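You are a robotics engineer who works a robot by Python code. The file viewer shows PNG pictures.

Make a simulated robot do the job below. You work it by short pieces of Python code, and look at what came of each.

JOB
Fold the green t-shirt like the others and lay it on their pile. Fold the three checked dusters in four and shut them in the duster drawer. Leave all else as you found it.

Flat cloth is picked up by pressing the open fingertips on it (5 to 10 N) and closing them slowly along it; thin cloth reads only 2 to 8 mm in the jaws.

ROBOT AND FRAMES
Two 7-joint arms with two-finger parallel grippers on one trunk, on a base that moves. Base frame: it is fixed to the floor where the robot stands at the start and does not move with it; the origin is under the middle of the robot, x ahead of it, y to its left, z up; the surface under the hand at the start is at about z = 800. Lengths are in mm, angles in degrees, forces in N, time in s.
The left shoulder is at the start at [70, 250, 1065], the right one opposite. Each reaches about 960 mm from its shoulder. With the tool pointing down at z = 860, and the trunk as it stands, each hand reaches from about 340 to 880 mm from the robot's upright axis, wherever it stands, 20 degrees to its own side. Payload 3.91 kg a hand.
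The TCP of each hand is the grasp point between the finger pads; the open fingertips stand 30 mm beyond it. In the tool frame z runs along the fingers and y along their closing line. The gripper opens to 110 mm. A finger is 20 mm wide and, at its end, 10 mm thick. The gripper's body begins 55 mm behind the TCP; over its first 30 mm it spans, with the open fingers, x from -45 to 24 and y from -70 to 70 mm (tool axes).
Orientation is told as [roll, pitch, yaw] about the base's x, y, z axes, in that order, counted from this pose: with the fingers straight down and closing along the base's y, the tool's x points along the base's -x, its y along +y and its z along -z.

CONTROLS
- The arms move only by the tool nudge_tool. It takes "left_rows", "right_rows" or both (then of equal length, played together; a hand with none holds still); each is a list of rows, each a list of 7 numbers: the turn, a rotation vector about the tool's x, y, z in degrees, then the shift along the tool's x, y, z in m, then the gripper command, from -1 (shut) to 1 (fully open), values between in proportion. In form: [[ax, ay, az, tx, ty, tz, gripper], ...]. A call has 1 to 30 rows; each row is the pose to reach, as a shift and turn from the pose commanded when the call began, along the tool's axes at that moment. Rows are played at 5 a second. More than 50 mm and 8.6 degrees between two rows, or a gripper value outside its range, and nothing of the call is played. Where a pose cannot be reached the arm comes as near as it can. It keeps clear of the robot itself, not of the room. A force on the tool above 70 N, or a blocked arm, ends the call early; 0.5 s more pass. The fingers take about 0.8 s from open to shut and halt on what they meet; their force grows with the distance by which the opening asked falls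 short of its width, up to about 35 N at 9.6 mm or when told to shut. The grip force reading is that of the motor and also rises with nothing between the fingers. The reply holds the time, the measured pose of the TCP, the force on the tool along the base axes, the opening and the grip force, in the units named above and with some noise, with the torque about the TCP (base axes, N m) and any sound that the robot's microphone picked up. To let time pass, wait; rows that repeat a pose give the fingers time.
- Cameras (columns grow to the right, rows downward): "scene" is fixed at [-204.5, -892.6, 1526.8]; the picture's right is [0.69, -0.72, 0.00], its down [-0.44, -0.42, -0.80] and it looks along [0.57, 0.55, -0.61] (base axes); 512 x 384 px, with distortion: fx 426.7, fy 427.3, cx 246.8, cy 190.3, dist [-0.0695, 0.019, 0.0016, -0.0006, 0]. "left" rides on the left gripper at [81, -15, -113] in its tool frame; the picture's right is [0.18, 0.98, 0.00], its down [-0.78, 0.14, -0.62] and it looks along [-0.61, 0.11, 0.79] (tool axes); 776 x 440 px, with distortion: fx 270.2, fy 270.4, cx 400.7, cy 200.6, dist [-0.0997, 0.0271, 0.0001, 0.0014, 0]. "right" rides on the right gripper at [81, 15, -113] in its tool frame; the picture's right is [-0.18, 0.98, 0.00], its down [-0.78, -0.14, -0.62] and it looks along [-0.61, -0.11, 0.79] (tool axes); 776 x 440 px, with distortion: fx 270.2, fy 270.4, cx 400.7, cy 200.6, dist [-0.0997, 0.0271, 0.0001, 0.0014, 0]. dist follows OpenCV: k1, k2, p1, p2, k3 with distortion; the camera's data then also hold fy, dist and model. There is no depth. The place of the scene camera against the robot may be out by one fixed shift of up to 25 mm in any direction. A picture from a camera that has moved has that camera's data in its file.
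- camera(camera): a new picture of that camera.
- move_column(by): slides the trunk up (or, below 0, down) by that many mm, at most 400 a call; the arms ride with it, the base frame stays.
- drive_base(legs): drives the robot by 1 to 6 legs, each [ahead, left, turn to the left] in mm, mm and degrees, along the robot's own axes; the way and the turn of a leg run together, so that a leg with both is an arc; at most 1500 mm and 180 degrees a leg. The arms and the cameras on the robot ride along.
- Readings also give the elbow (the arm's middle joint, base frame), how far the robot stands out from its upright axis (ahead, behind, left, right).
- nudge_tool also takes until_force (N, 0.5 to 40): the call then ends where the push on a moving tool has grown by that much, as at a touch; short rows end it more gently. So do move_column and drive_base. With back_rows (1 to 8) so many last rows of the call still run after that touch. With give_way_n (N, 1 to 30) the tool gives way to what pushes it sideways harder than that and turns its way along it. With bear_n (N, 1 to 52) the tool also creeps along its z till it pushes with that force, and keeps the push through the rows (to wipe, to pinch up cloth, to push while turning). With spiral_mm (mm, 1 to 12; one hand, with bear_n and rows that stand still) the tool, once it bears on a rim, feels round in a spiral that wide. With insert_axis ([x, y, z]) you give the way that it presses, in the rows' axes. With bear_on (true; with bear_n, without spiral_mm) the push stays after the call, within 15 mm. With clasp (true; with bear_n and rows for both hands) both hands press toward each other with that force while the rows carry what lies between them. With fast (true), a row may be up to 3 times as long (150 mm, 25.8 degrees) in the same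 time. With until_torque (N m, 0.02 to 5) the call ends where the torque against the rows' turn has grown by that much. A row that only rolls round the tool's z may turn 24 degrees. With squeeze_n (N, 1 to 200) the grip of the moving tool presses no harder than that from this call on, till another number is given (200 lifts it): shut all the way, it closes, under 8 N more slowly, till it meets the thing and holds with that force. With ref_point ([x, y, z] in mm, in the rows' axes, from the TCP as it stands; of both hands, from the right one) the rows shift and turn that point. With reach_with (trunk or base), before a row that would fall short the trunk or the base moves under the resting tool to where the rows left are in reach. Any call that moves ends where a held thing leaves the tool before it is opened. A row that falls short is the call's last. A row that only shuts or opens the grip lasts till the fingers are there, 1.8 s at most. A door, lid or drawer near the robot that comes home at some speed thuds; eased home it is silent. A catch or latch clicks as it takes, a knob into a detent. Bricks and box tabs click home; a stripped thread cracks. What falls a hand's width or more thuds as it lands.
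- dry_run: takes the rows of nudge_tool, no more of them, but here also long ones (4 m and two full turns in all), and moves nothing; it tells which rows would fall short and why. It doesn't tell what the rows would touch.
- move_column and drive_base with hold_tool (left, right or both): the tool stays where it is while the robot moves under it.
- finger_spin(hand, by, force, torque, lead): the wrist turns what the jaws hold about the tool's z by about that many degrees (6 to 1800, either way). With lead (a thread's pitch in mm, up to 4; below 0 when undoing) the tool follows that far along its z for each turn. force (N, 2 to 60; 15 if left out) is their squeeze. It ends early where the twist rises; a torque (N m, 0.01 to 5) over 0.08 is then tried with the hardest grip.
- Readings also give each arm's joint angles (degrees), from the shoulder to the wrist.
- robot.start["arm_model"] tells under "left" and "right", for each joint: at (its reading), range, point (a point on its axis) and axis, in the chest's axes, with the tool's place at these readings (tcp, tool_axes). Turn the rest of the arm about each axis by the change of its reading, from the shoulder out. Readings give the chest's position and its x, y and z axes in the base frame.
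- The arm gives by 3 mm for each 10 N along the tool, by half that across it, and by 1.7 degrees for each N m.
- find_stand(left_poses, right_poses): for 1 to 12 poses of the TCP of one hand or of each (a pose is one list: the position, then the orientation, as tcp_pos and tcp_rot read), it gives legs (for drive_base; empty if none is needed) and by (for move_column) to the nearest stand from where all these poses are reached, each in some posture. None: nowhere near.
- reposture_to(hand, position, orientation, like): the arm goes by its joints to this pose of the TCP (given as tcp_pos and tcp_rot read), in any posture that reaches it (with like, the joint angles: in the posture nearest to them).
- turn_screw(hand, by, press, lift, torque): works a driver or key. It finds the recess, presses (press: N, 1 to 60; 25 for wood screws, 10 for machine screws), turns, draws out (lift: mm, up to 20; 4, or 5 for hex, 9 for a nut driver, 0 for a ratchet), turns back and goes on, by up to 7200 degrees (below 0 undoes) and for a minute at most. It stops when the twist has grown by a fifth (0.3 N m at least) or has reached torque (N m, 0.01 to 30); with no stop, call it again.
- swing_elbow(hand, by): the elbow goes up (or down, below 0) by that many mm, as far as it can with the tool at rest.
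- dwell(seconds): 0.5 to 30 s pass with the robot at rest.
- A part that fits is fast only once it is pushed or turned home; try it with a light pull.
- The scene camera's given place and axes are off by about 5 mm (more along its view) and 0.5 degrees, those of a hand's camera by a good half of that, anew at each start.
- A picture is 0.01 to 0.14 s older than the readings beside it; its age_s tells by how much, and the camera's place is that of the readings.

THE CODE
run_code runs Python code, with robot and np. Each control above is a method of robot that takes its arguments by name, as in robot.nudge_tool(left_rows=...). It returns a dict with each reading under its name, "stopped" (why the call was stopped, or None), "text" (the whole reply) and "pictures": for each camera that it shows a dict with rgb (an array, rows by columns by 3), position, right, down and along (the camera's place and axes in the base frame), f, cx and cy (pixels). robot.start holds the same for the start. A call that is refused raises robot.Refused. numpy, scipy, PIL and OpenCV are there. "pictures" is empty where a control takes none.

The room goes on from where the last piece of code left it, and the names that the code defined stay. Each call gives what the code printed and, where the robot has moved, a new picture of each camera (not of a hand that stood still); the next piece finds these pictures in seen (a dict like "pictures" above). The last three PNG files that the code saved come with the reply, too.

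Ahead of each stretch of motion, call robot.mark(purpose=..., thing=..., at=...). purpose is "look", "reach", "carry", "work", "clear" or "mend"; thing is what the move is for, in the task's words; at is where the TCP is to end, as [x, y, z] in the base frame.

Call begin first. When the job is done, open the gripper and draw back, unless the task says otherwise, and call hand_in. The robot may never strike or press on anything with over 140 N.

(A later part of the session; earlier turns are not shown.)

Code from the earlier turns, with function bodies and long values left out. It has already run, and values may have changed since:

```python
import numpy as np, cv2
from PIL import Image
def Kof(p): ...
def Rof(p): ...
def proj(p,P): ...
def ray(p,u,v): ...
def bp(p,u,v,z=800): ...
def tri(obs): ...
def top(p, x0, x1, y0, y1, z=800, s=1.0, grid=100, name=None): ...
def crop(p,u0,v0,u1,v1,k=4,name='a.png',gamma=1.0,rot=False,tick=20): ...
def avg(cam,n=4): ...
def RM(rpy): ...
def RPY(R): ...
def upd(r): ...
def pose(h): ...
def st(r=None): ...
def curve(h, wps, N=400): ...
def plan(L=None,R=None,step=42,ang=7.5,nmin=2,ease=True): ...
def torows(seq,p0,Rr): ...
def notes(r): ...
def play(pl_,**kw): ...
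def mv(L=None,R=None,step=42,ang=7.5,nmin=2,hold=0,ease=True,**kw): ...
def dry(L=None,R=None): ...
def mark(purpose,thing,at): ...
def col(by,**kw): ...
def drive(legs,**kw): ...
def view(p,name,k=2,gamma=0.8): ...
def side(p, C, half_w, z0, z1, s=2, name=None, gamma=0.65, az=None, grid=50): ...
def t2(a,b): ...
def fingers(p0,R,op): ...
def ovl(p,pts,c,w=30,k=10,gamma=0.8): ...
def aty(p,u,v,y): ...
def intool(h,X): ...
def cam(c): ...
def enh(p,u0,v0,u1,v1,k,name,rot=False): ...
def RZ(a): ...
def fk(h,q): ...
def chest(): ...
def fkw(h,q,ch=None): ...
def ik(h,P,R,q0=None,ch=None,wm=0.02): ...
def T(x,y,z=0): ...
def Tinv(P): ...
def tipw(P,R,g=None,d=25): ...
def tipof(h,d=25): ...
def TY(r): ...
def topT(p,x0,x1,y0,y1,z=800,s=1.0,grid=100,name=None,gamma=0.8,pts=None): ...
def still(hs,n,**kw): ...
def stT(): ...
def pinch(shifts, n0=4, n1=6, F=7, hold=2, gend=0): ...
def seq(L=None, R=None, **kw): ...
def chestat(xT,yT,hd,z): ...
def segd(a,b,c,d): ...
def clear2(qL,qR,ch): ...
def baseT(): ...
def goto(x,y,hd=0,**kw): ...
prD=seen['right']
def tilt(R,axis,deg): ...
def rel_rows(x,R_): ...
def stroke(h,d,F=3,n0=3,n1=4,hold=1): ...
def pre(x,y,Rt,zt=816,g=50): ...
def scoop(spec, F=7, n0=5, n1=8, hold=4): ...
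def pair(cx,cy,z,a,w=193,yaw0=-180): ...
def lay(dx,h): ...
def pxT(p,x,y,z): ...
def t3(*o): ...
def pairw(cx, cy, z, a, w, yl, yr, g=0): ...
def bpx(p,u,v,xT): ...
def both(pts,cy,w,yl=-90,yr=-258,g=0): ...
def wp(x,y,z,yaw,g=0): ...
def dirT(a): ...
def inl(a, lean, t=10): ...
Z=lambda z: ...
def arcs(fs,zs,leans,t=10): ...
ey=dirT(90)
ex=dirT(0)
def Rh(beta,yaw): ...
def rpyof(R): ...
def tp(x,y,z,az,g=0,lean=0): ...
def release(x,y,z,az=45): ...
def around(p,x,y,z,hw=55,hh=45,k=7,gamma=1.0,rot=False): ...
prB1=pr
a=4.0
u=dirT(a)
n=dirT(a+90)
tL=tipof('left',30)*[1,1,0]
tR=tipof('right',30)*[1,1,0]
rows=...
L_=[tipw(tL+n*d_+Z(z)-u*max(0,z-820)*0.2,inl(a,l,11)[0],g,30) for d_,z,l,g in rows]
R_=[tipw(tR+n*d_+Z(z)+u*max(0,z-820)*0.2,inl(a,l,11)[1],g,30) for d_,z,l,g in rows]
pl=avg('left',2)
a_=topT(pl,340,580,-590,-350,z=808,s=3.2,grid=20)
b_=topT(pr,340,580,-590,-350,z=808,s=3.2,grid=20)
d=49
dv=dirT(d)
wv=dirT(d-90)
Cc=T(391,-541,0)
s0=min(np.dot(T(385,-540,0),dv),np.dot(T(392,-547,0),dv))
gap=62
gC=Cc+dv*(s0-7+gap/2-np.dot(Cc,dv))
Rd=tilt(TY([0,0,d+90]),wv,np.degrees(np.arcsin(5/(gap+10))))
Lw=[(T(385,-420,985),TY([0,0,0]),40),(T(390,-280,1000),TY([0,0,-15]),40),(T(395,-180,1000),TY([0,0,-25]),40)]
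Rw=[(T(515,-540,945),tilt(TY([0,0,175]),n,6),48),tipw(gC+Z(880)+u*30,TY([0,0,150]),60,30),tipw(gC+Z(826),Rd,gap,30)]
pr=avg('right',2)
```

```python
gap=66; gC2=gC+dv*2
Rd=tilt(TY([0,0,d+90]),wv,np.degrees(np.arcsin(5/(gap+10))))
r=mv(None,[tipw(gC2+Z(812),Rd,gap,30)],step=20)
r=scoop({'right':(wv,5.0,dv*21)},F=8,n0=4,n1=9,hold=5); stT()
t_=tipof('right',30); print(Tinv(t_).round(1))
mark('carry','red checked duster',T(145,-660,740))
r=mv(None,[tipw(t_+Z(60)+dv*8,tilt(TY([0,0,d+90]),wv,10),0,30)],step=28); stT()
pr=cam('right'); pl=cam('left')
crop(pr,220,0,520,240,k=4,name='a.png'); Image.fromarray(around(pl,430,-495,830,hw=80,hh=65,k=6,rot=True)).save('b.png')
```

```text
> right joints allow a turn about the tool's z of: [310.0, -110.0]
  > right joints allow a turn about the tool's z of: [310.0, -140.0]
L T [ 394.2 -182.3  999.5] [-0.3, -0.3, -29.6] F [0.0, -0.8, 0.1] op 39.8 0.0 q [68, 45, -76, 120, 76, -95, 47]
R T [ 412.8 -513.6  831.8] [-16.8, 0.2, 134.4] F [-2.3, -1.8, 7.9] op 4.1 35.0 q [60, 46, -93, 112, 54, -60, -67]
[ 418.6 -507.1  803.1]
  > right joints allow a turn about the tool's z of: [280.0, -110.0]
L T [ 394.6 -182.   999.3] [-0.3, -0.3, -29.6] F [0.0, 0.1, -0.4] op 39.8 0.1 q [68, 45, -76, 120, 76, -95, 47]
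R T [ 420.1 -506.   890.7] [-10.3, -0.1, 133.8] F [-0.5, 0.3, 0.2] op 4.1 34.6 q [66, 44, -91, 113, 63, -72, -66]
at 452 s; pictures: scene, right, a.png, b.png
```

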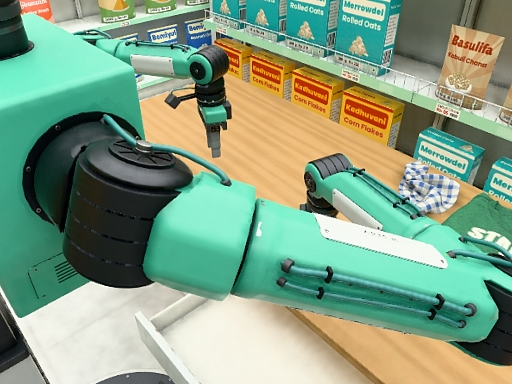

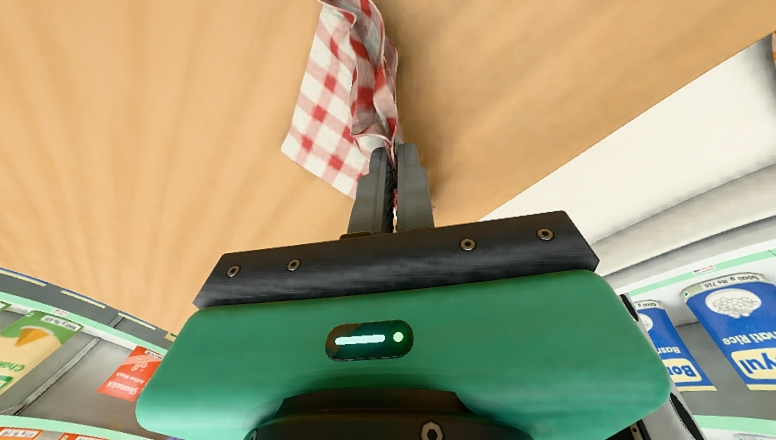

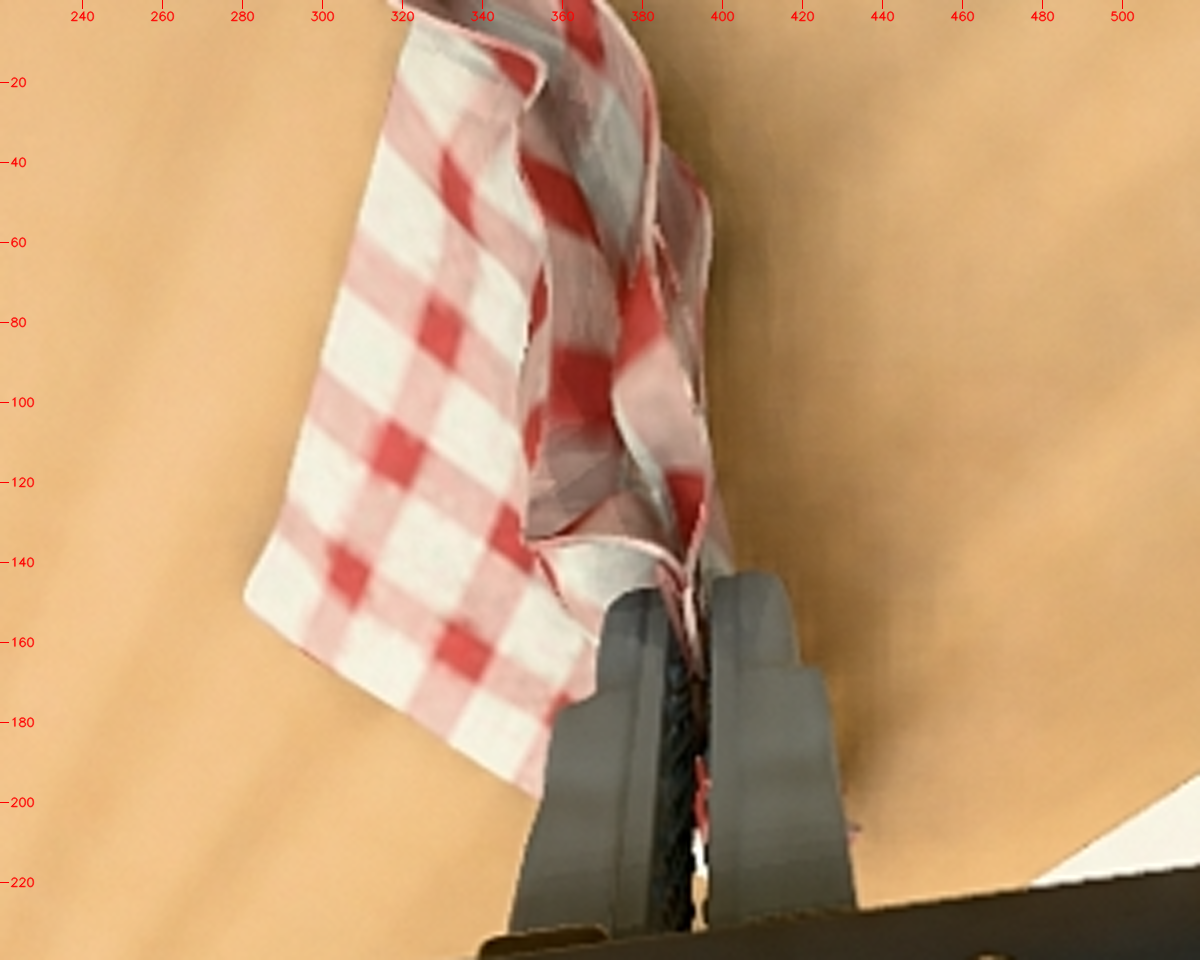

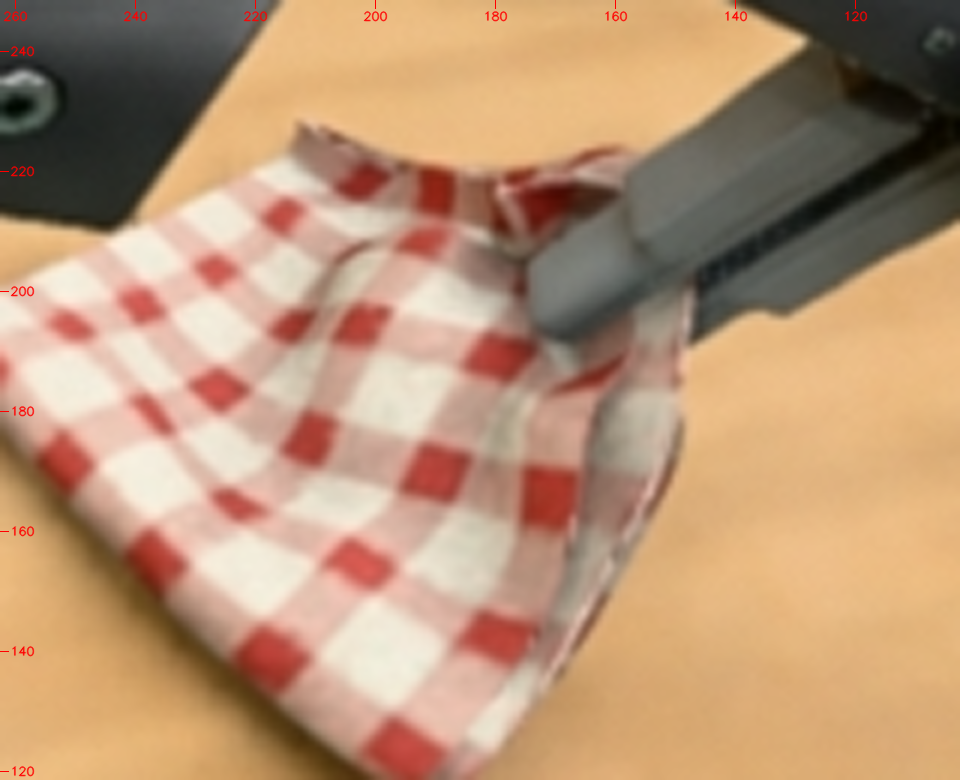

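```python
W=[tp(425,-500,945,46,0,4),tp(360,-520,1000,38),tp(275,-542,985,31),tp(253,-548,915,30),tp(247,-554,838,32),tp(210,-596,782,39),tp(174,-636,740,44),tp(149,-663,712,45)]
dry(None,W)
r=mv(None,W[:4],step=34); stT()
pr=cam('right'); crop(pr,220,0,560,240,k=3,name='a.png')
if not r['stopped']:
    r=mv(None,W[4:],step=26); stT()
    pr=avg('right',2)
    topT(pr,60,340,-760,-480,z=697,s=3,grid=50,name='b.png',gamma=1.4)
```

```text
every row is in reach
  > right joints allow a turn about the tool's z of: [220.0, -150.0]
L T [ 394.6 -182.2  999.3] [-0.3, -0.3, -29.6] F [0.0, 0.2, 0.2] op 39.8 0.0 q [68, 45, -76, 120, 76, -95, 47]
R T [ 252.6 -549.4  945.2] [0.1, 0.0, 115.3] F [0.3, 0.0, -0.8] op 4.1 34.7 q [66, 54, -93, 140, 64, -87, -32]
  > right joints allow a turn about the tool's z of: [240.0, -140.0]
L T [ 394.8 -182.4  999.7] [-0.3, -0.3, -29.6] F [-0.8, 0.2, -0.7] op 39.8 0.0 q [68, 45, -76, 120, 76, -95, 47]
R T [ 150.3 -663.1  741. ] [-0.2, 0.0, 130.0] F [0.2, 0.5, 0.4] op 4.1 35.0 q [45, 67, -112, 128, 29, -59, -52]
at 458 s; pictures: scene, right, a.png, b.png
```

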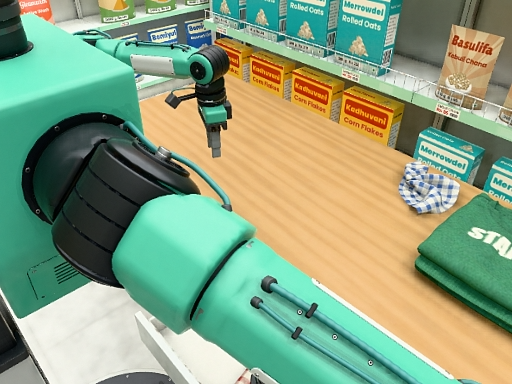

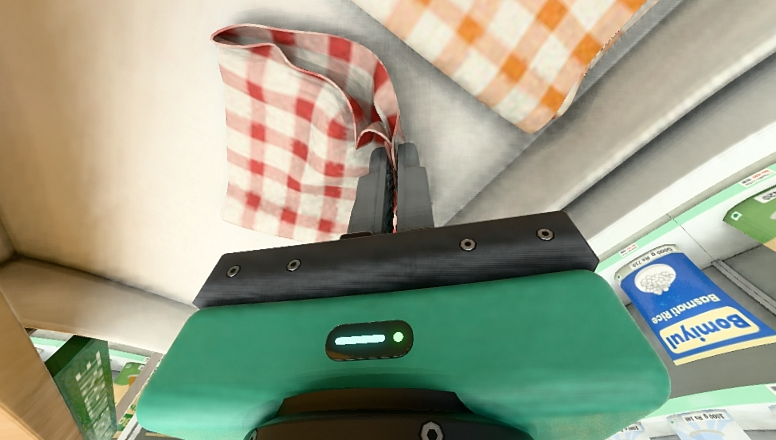

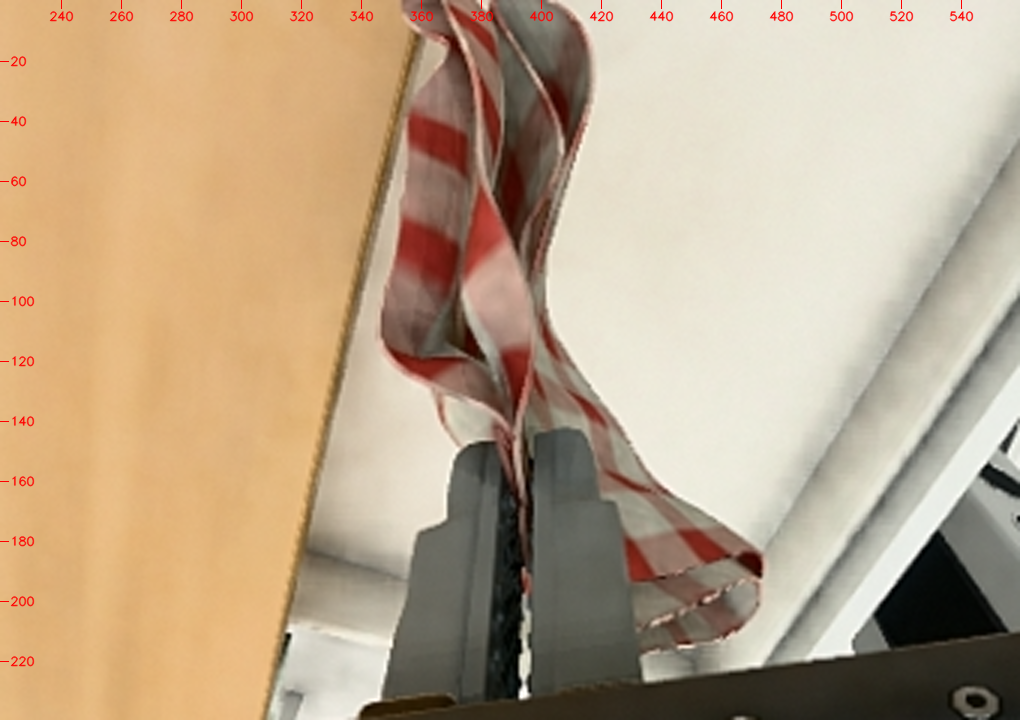

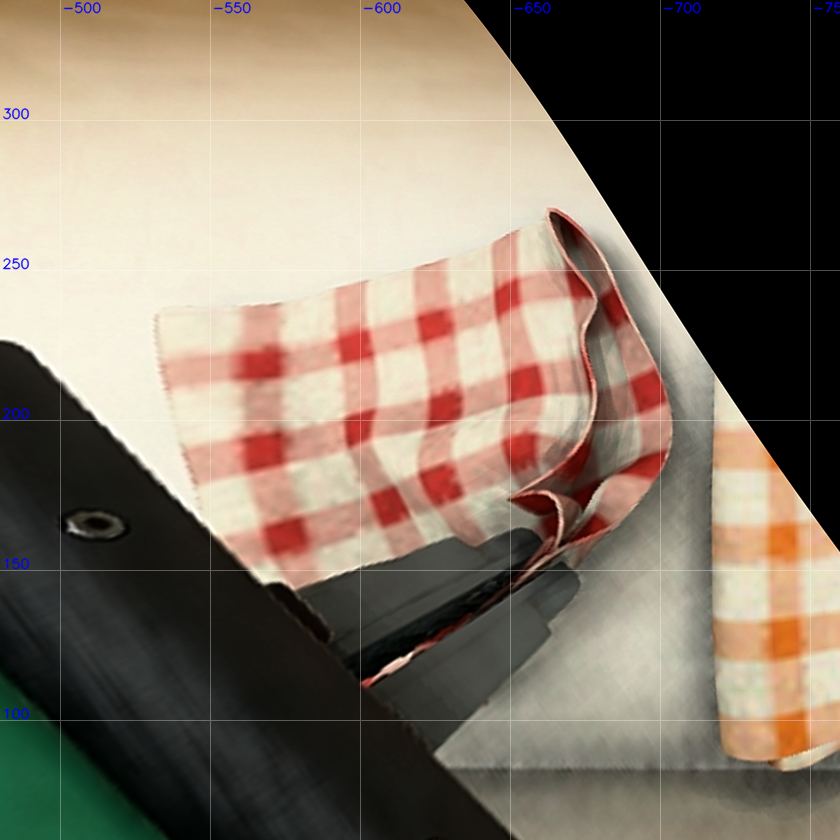

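```python
mark('clear','red checked duster',T(230,-600,930))
P=T(149,-663,710); dv=dirT(42); R=RM(TY([0,0,135]))
rows=[(P-dv*5,14),(P-dv*12-Z(1),25),(P-dv*21-Z(2),25),(P-dv*31-Z(3),25),(P-dv*39-Z(3),25),(P-dv*40+Z(10),25),(P-dv*38+Z(45),27),(P-dv*30+Z(90),30)]
r=seq(None,[tipw(p,R,g,30) for p,g in rows])
r=mv(None,[tp(165,-660,850,45,36),tp(225,-640,890,42,40)]); stT()
pr=avg('right',2); crop(pr,280,0,620,240,k=4,name='a.png',gamma=1.4)
topT(pr,60,340,-760,-480,z=699,s=3,grid=50,name='b.png',gamma=1.4)
```

```text
> right joints allow a turn about the tool's z of: [230.0, -120.0]
  > right hand out of reach, approached as far as the arm can: row 2 (row 2: joint 4 at its end (1 is at the shoulder); short by 13.0 mm and 0.0 degrees)
  > right joints allow a turn about the tool's z of: [230.0, -120.0]
  off right 99.1
L T [ 394.9 -182.4  999.6] [-0.3, -0.3, -29.6] F [-0.1, 0.0, 0.1] op 39.8 0.0 q [68, 45, -76, 120, 76, -95, 47]
R T [ 151.8 -669.5  860.1] [0.1, 0.1, 130.2] F [-0.6, -0.5, 0.1] op 34.1 0.0 q [55, 78, -109, 144, 40, -68, -58]
at 462 s; pictures: scene, right, a.png, b.png
```

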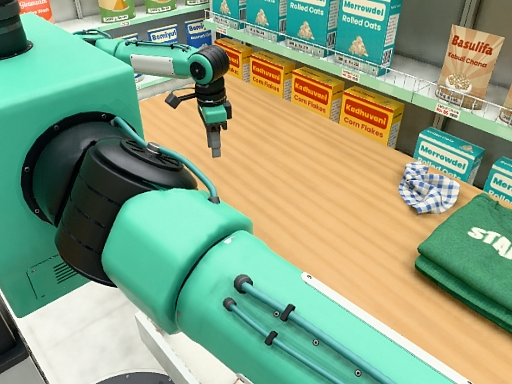

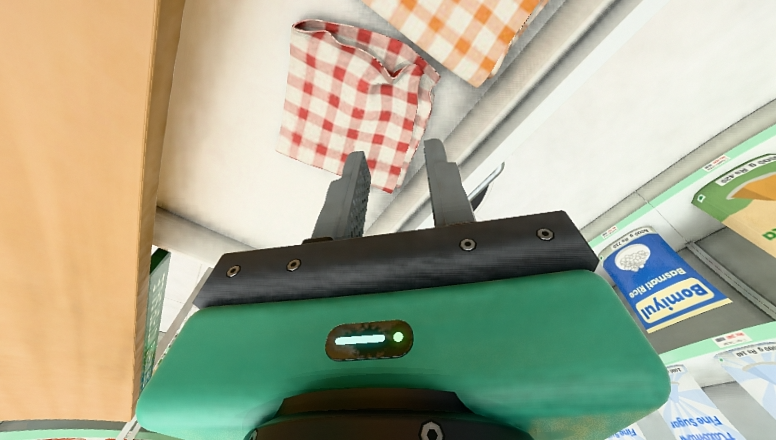

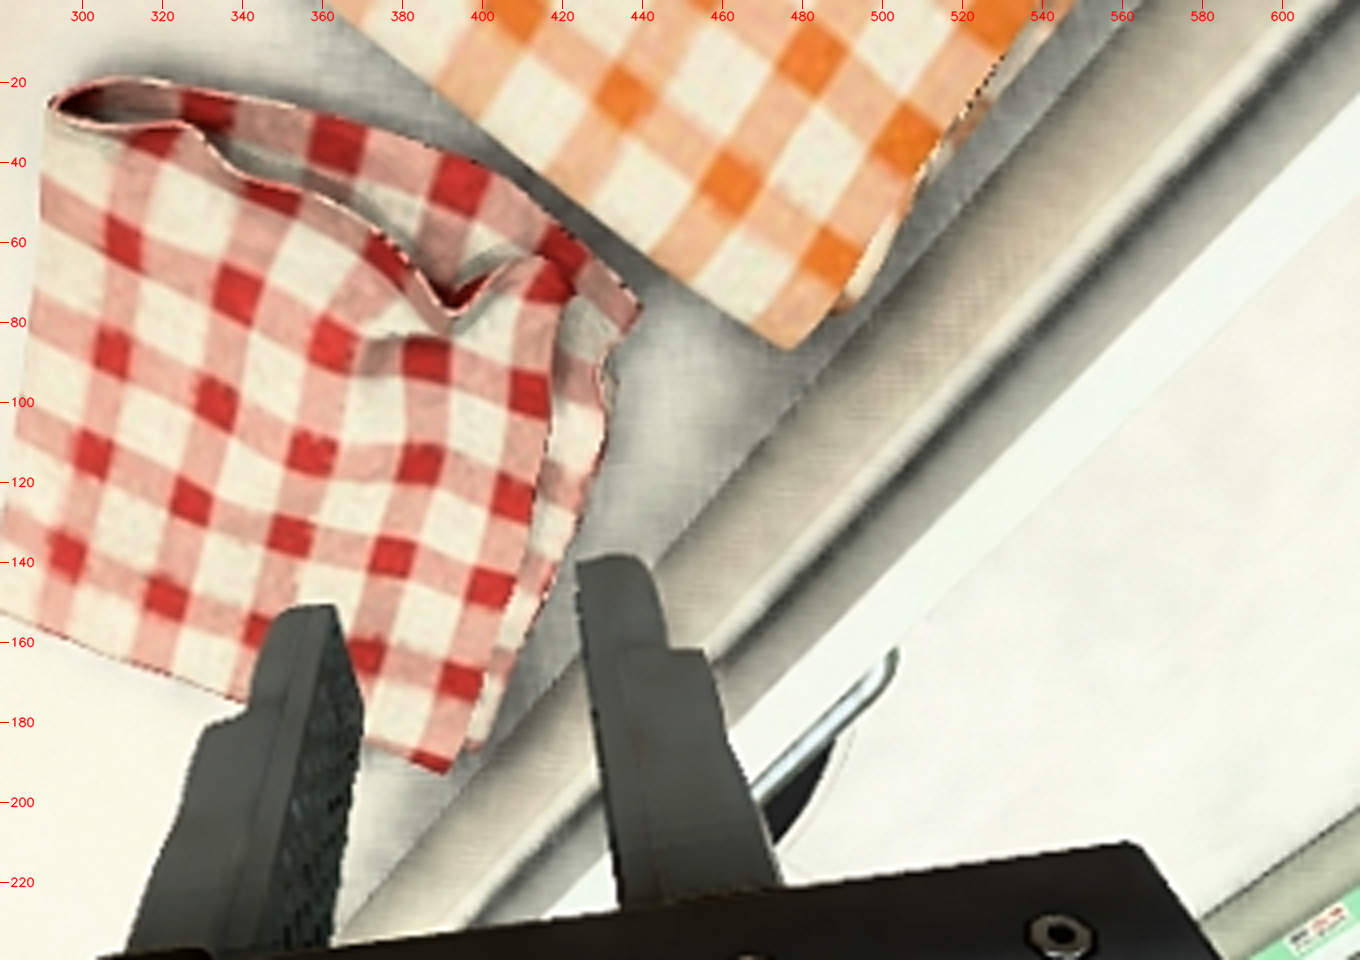

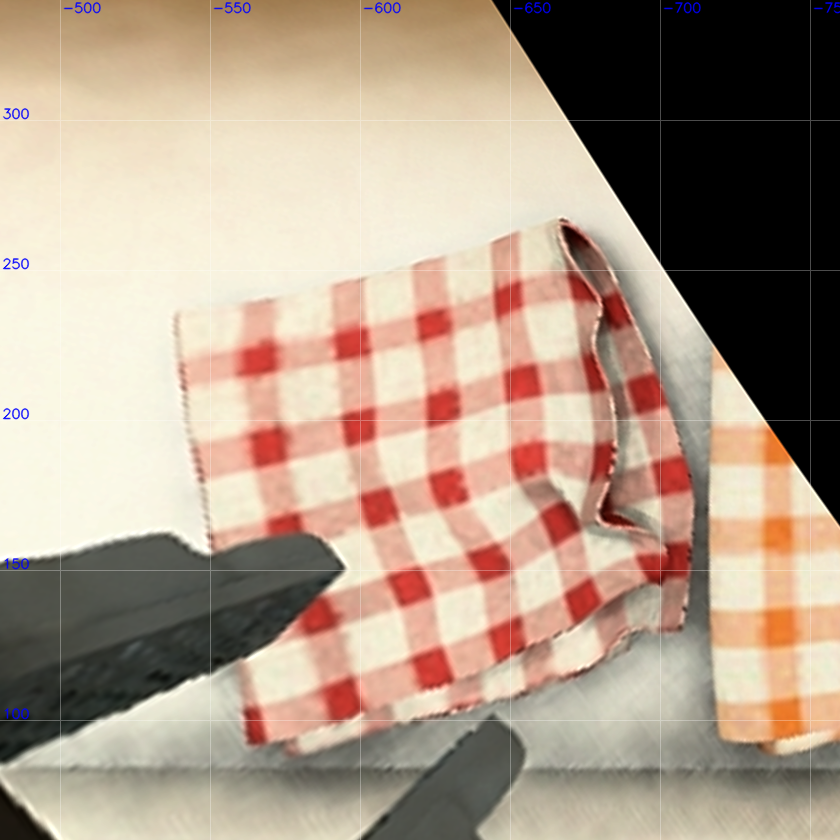

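```python
ps=avg('scene',5); psB=ps
crop(prB1,0,70,240,300,k=5,name='a.png')
a_=topT(prD,720,1020,-670,-400,z=815,s=3,grid=50); b_=topT(prB1,720,1020,-670,-400,z=815,s=3,grid=50)
Image.fromarray(np.hstack([a_,b_])).save('b.png')
crop(ps,390,150,470,222,k=13,name='c.png',tick=10)
for k in ('plO','prO','prD','prB1','plR4','prR2'): q=globals()[k]; print(k,Tinv(q['position']).round(),pxT(q,860,-530,820).round())
```

```text
plO [ 751. -602. 1171.] [523. -61.]
prO [ 780. -794. 1168.] [  928. -6609.]
prD [ 696. -337. 1101.] [561. 161.]
prB1 [ 626. -610.  976.] [129. 199.]
plR4 [ 256. -290. 1112.] [296. 328.]
prR2 [ 305. -634. 1134.] [-4419. -2449.]
at 462 s; pictures: a.png, b.png, c.png
```

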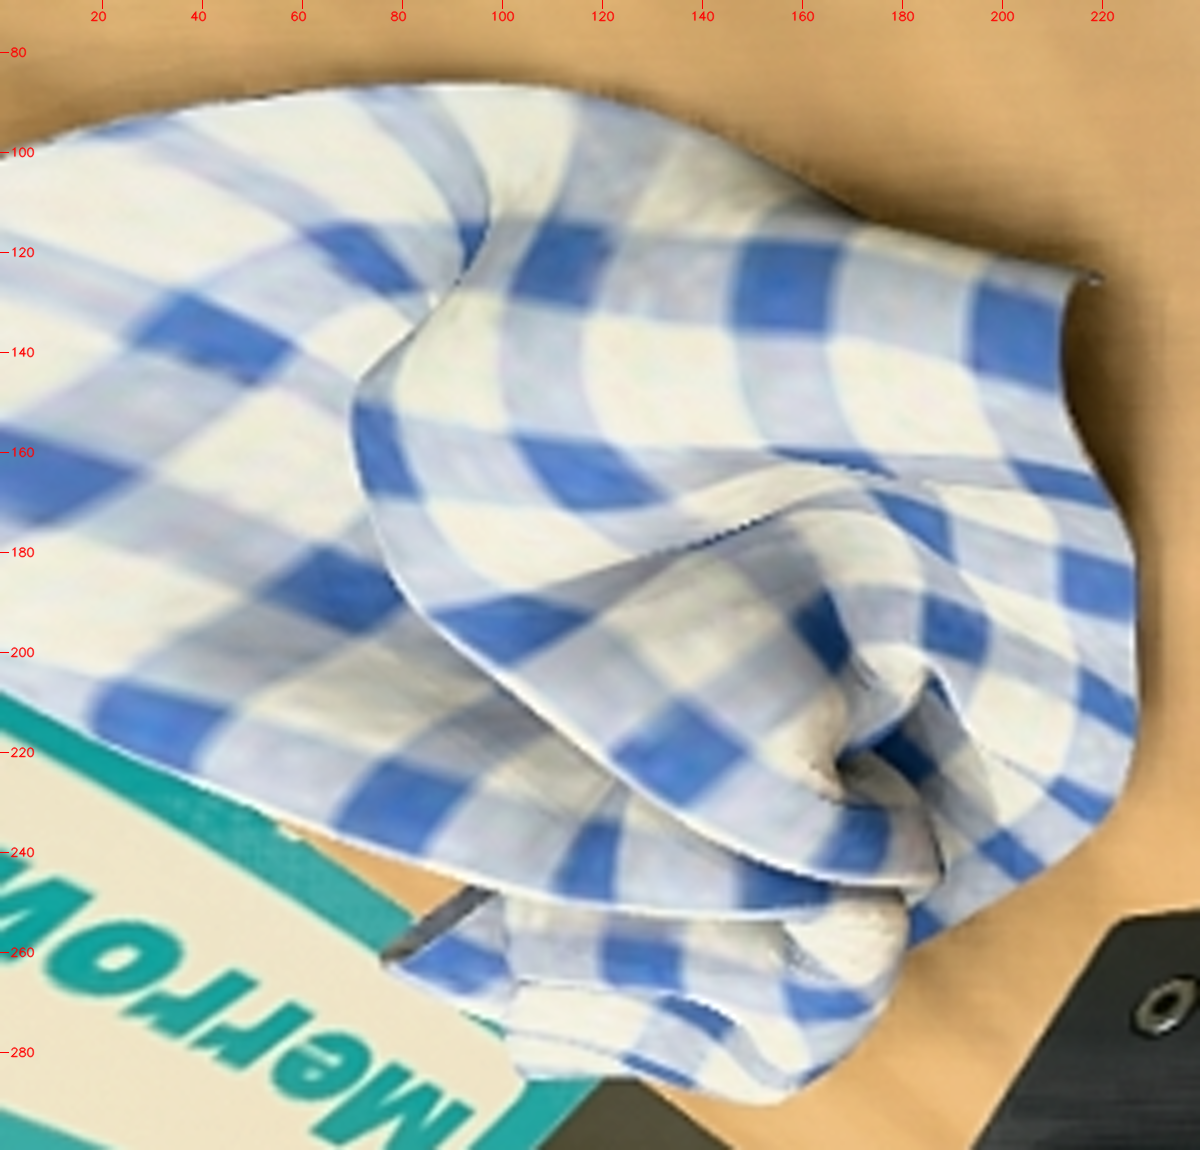

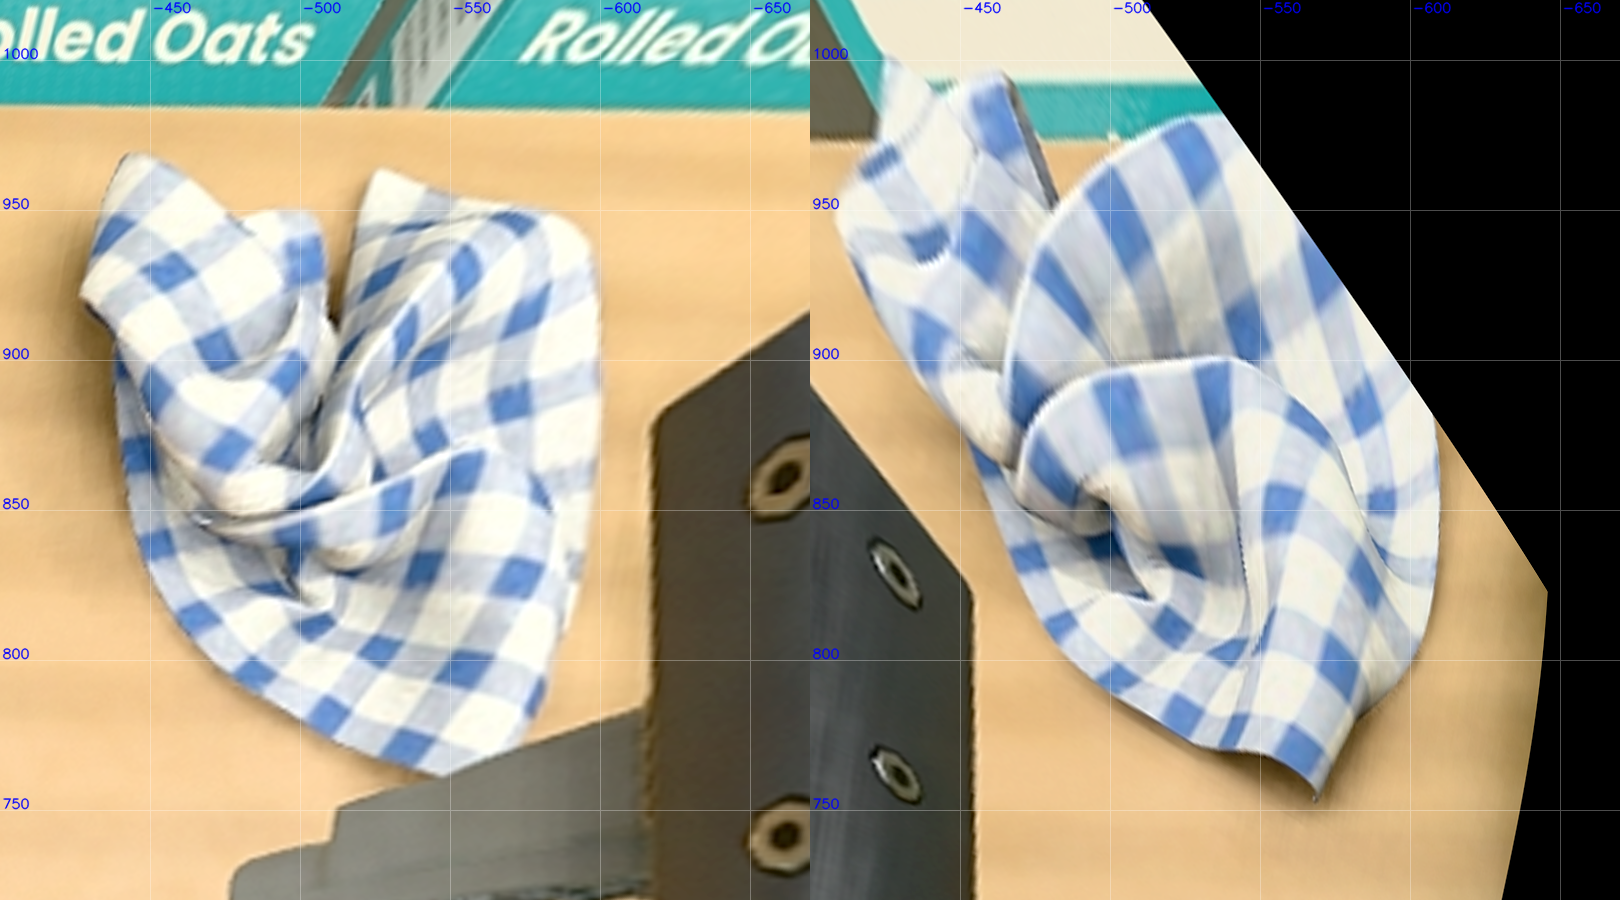

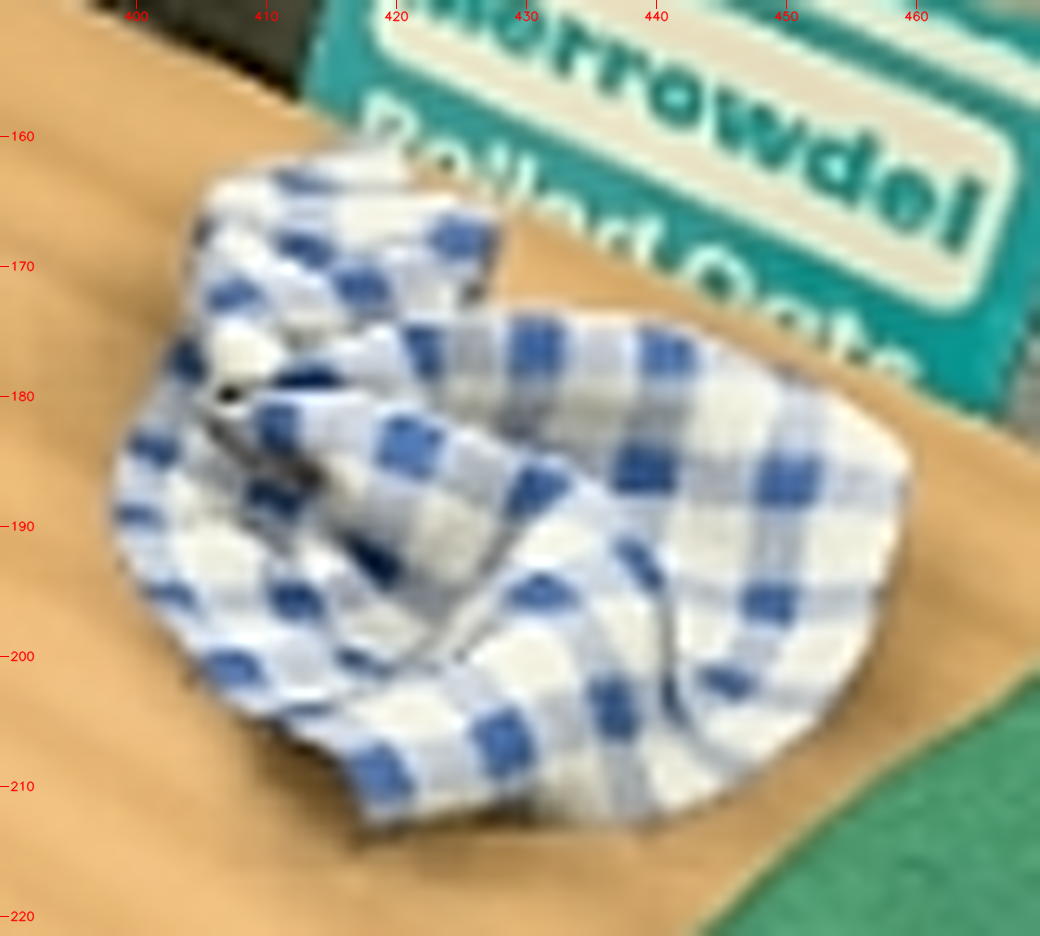

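```python
print('corner'); t3((prB1,219,125),(psB,418,213))
print('blue sq1'); t3((prB1,203,135),(psB,418.5,209))
print('blue sq2'); t3((prB1,157,126),(psB,428,206.5))
print('blue sq3'); t3((prB1,112,122),(psB,436.5,204))
print('edge sq3'); t3((prB1,219,187),(psB,407,201))
print('W edge'); print([Tinv(bp(prB1,u_,v_,802)).round() for u_,v_ in ((219,125),(175,114),(150,101),(120,88))])
print([Tinv(bp(psB,u_,v_,802)).round() for u_,v_ in ((418,213),(430,212),(439,213))])
dry(None,[(T(300,-640,930),TY([0,0,90]),40),(T(450,-600,950),TY([0,0,30]),40),(T(770-86,-575,835),TY([0,0,-25]),40)])
```

```text
corner
[ 750. -571.  821.] [1.6, 1.6]
blue sq1
[ 758. -568.  827.] [0.1, 0.1]
blue sq2
[ 783. -580.  829.] [0.6, 0.6]
blue sq3
[ 819. -587.  822.] [0.6, 0.6]
edge sq3
[ 789. -519.  808.] [0.3, 0.3]
W edge
[array([ 763., -565.,  802.]), array([ 791., -579.,  802.]), array([ 803., -591.,  802.]), array([ 817., -602.,  802.])]
[array([ 774., -564.,  802.]), array([ 802., -583.,  802.]), array([ 817., -601.,  802.])]
every row is in reach
at 462 s; pictures: scene
```

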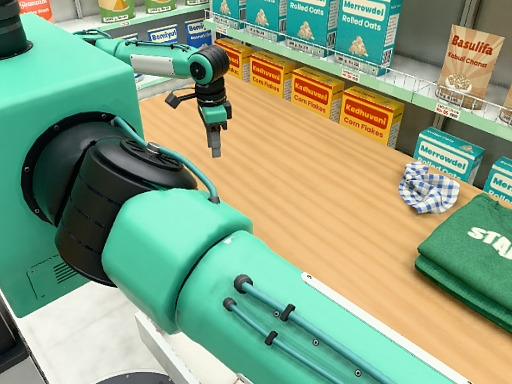

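```python
mark('reach','blue checked duster',T(768,-580,835))
r=mv(None,[(T(215,-665,880),TY([0,0,128]),36),(T(300,-650,950),TY([0,0,112]),38)])
r=goto(5,-357)
Rw=[(T(560,-610,985),TY([0,0,45]),40),tipw(T(768,-578,875),TY([0,0,-22]),40,30)]
dry(None,Rw+[tipw(T(768,-578,803),tilt(TY([0,0,-22]),dirT(-22),12),40,30)])
r=mv(None,Rw); stT()
pr=avg('right',3); prB2=pr
crop(pr,280,40,540,230,k=5,name='a.png',rot=True)
topT(pr,700,860,-650,-490,z=818,s=6,grid=20,name='b.png')
```

```text
> right joints allow a turn about the tool's z of: [220.0, -130.0]
base T [   5.1 -353.8    0.1]
every row is in reach
  > right joints allow a turn about the tool's z of: [120.0, -220.0]
L T [ 484.8 -182.1  999.9] [-0.3, -0.3, -29.7] F [0.0, -0.3, 0.8] op 39.8 0.0 q [68, 46, -76, 120, 76, -95, 47]
R T [ 766.1 -577.5  907.1] [-0.1, -0.2, -26.6] F [-0.3, 1.1, 0.3] op 40.6 0.1 q [74, 22, -83, 52, 77, -81, 52]
at 469 s; pictures: scene, right, left, a.png, b.png
```

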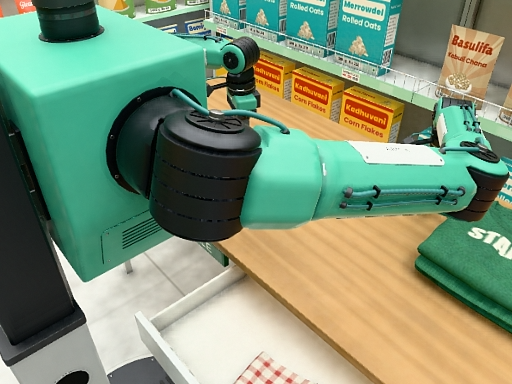

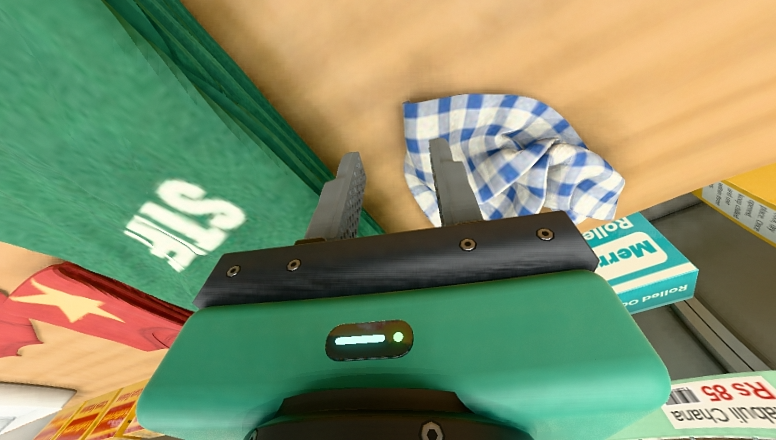

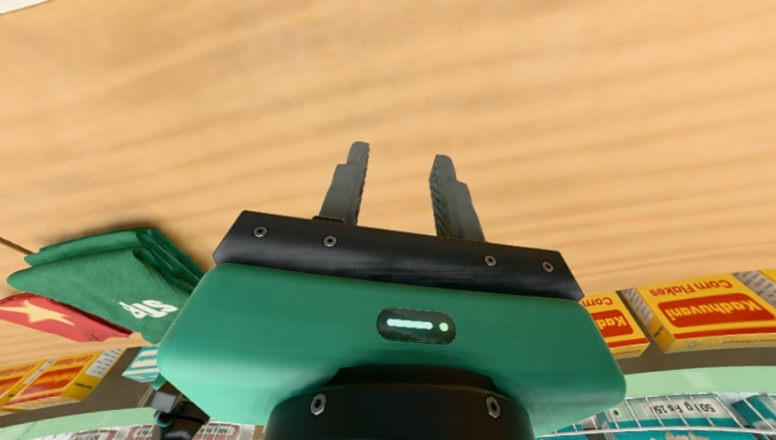

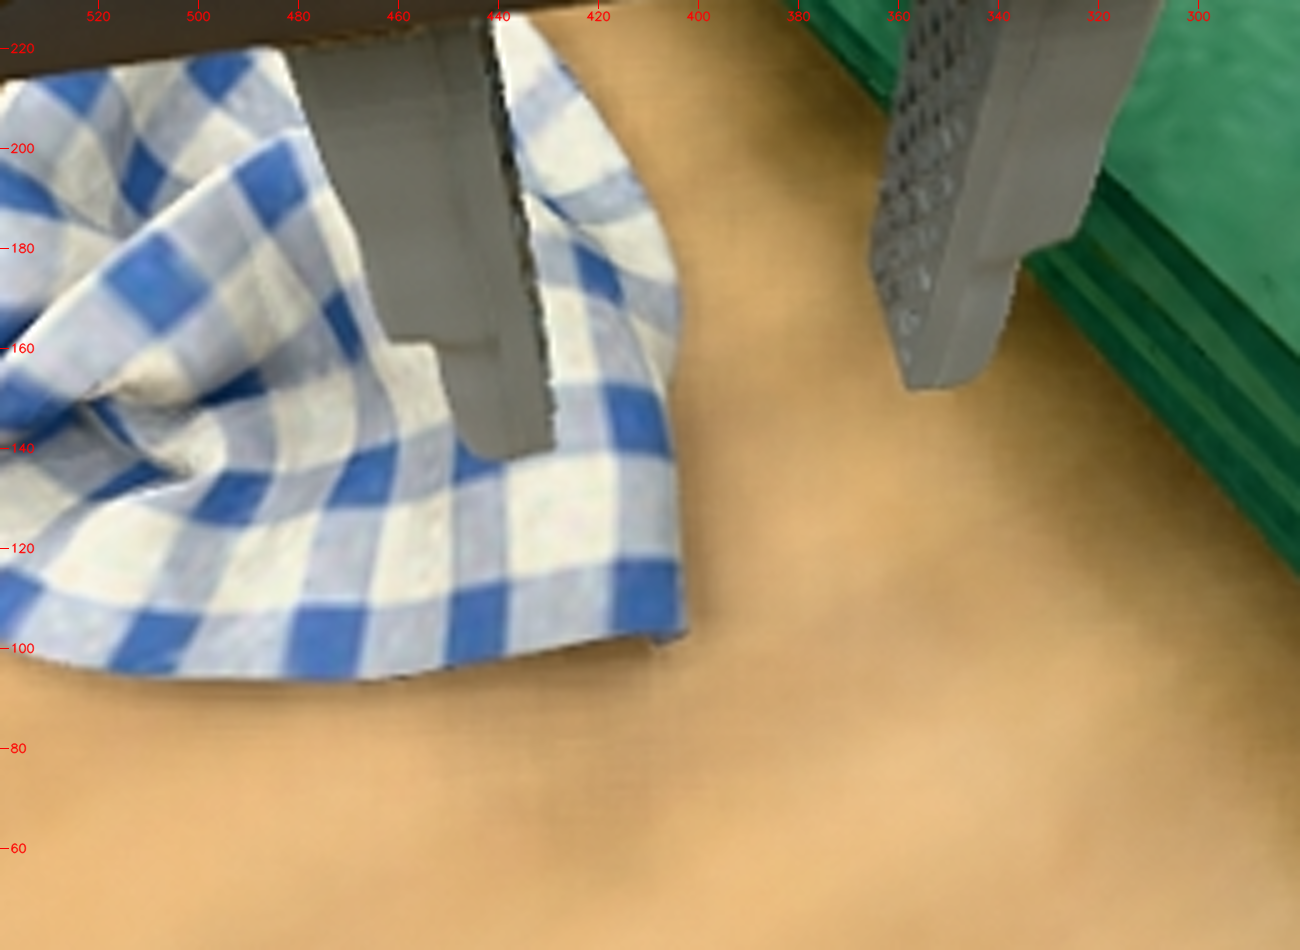

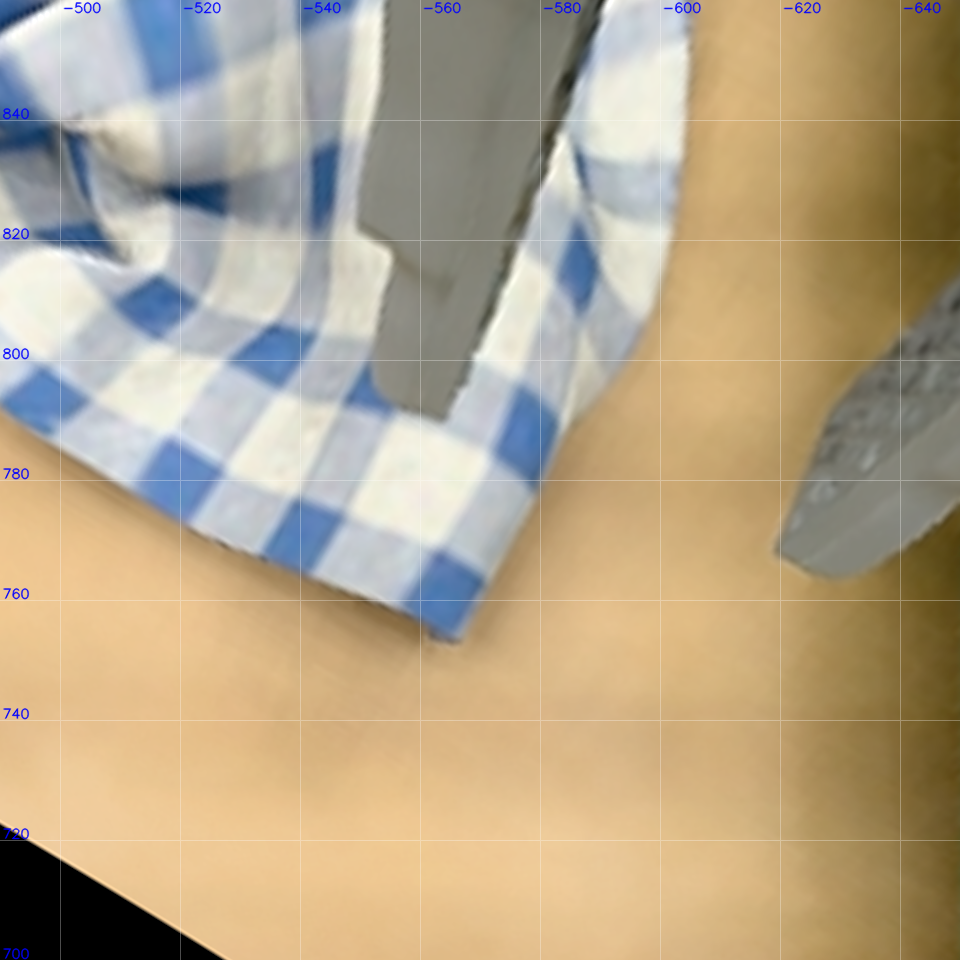

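```python
RA=tilt(TY([0,0,-28]),dirT(-28),1.0); nA=dirT(62)
r=mv(None,[tipw(T(766.5,-579,835),RA,40,30),tipw(T(766.5,-579,808),RA,40,30)],step=24)
p1=cam('right')
r=scoop({'right':(dirT(-28),1.0,nA*12)},F=7,n0=4,n1=7,hold=4); stT()
t_=tipof('right',30); print(Tinv(t_).round(1))
mark('carry','blue checked duster',T(430,-270,870))
r=mv(None,[tipw(t_+Z(45)-ex*25+ey*12,TY([0,0,-28]),0,30)],step=25); stT()
pr=cam('right')
a_=crop(p1,300,60,540,230,k=3,name=None,rot=True); b_=crop(pr,300,60,540,230,k=3,name=None,rot=True)
Image.fromarray(np.hstack([a_,b_])).save('a.png')
```

```text
> right joints allow a turn about the tool's z of: [120.0, -220.0]
  > right joints allow a turn about the tool's z of: [120.0, -220.0]
L T [ 484.7 -181.6  999.9] [-0.3, -0.3, -29.7] F [-0.3, 0.4, -0.5] op 39.8 0.1 q [68, 45, -76, 120, 76, -95, 47]
R T [ 770.7 -569.8  830.9] [5.5, 0.0, -33.1] F [-1.3, -1.5, 7.8] op 2.5 35.4 q [67, 20, -80, 45, 76, -72, 53]
[ 772.  -567.3  801. ]
  > right joints allow a turn about the tool's z of: [110.0, -230.0]
L T [ 486.3 -180.6  998.7] [-0.3, -0.3, -29.7] F [-0.8, 0.7, -0.3] op 39.8 0.1 q [68, 45, -76, 120, 76, -95, 47]
R T [ 746.9 -554.7  872.1] [0.2, 0.1, -32.7] F [0.3, 0.1, -0.8] op 2.5 35.3 q [70, 22, -81, 56, 74, -80, 61]
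at 475 s; pictures: scene, right, a.png
```

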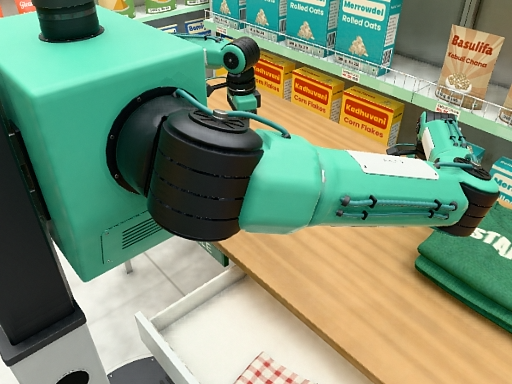

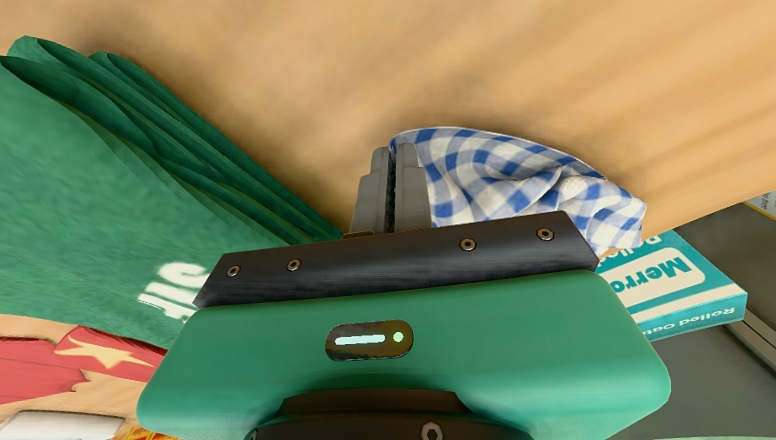

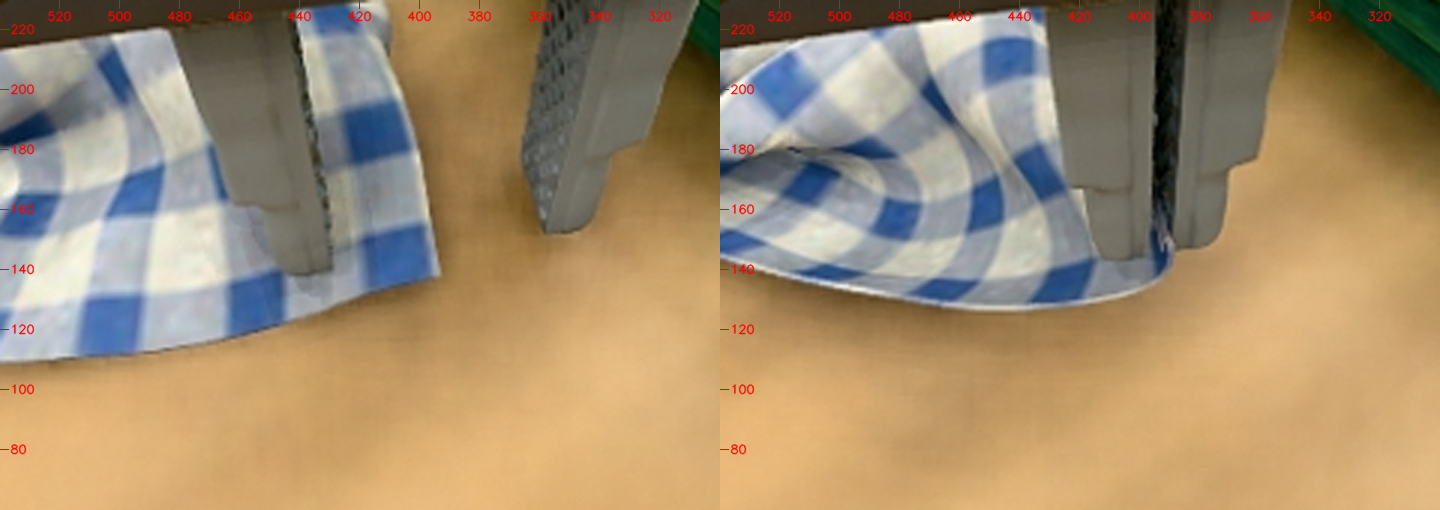

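```python
Rw=[tipw(T(620,-470,840),TY([0,0,-32]),0,30),tipw(T(490,-370,838),TY([0,0,-33]),0,30),tipw(T(425,-325,838),TY([0,0,-30]),0,30),tipw(T(420,-322,838),TY([0,0,-28]),0,30)]
Lw=[(T(530,-100,1005),TY([0,0,-65]),40),(T(620,-110,1010),TY([0,0,-110]),40),(T(680,-240,1010),TY([0,0,-160]),40),(T(660,-410,990),TY([0,0,-200]),40)]
qL=None;qR=None
for l_,r_ in zip(Lw,Rw):
    q1=ik('left',l_[0],l_[1],q0=qL); q2=ik('right',r_[0],r_[1],q0=qR); qL,qR=q1[0],q2[0]; print(q1[:2],q2[:2],clear2(qL,qR,None))
dry(Lw,Rw)
```

```text
(array([ 76.,  54., -84., 113.,  81., -89.,  -6.]), 0.0) (array([ 67.,  27., -86.,  84.,  70., -81.,  90.]), 0.0) 384
(array([ 83.,  45., -89.,  95.,  84., -86., -59.]), 0.0) (array([ 65.,  21., -92., 101.,  65., -84., 115.]), 0.0) 295
(array([  86.,   25.,  -93.,   78.,   87.,  -85., -106.]), 0.0) (array([ 66.,  16., -96., 106.,  64., -85., 123.]), 0.0) 266
(array([  85.,    4.,  -96.,   67.,   88.,  -83., -137.]), 0.0) (array([ 67.,  15., -98., 107.,  64., -83., 123.]), 0.0) 213
every row is in reach
at 475 s; pictures: scene
```

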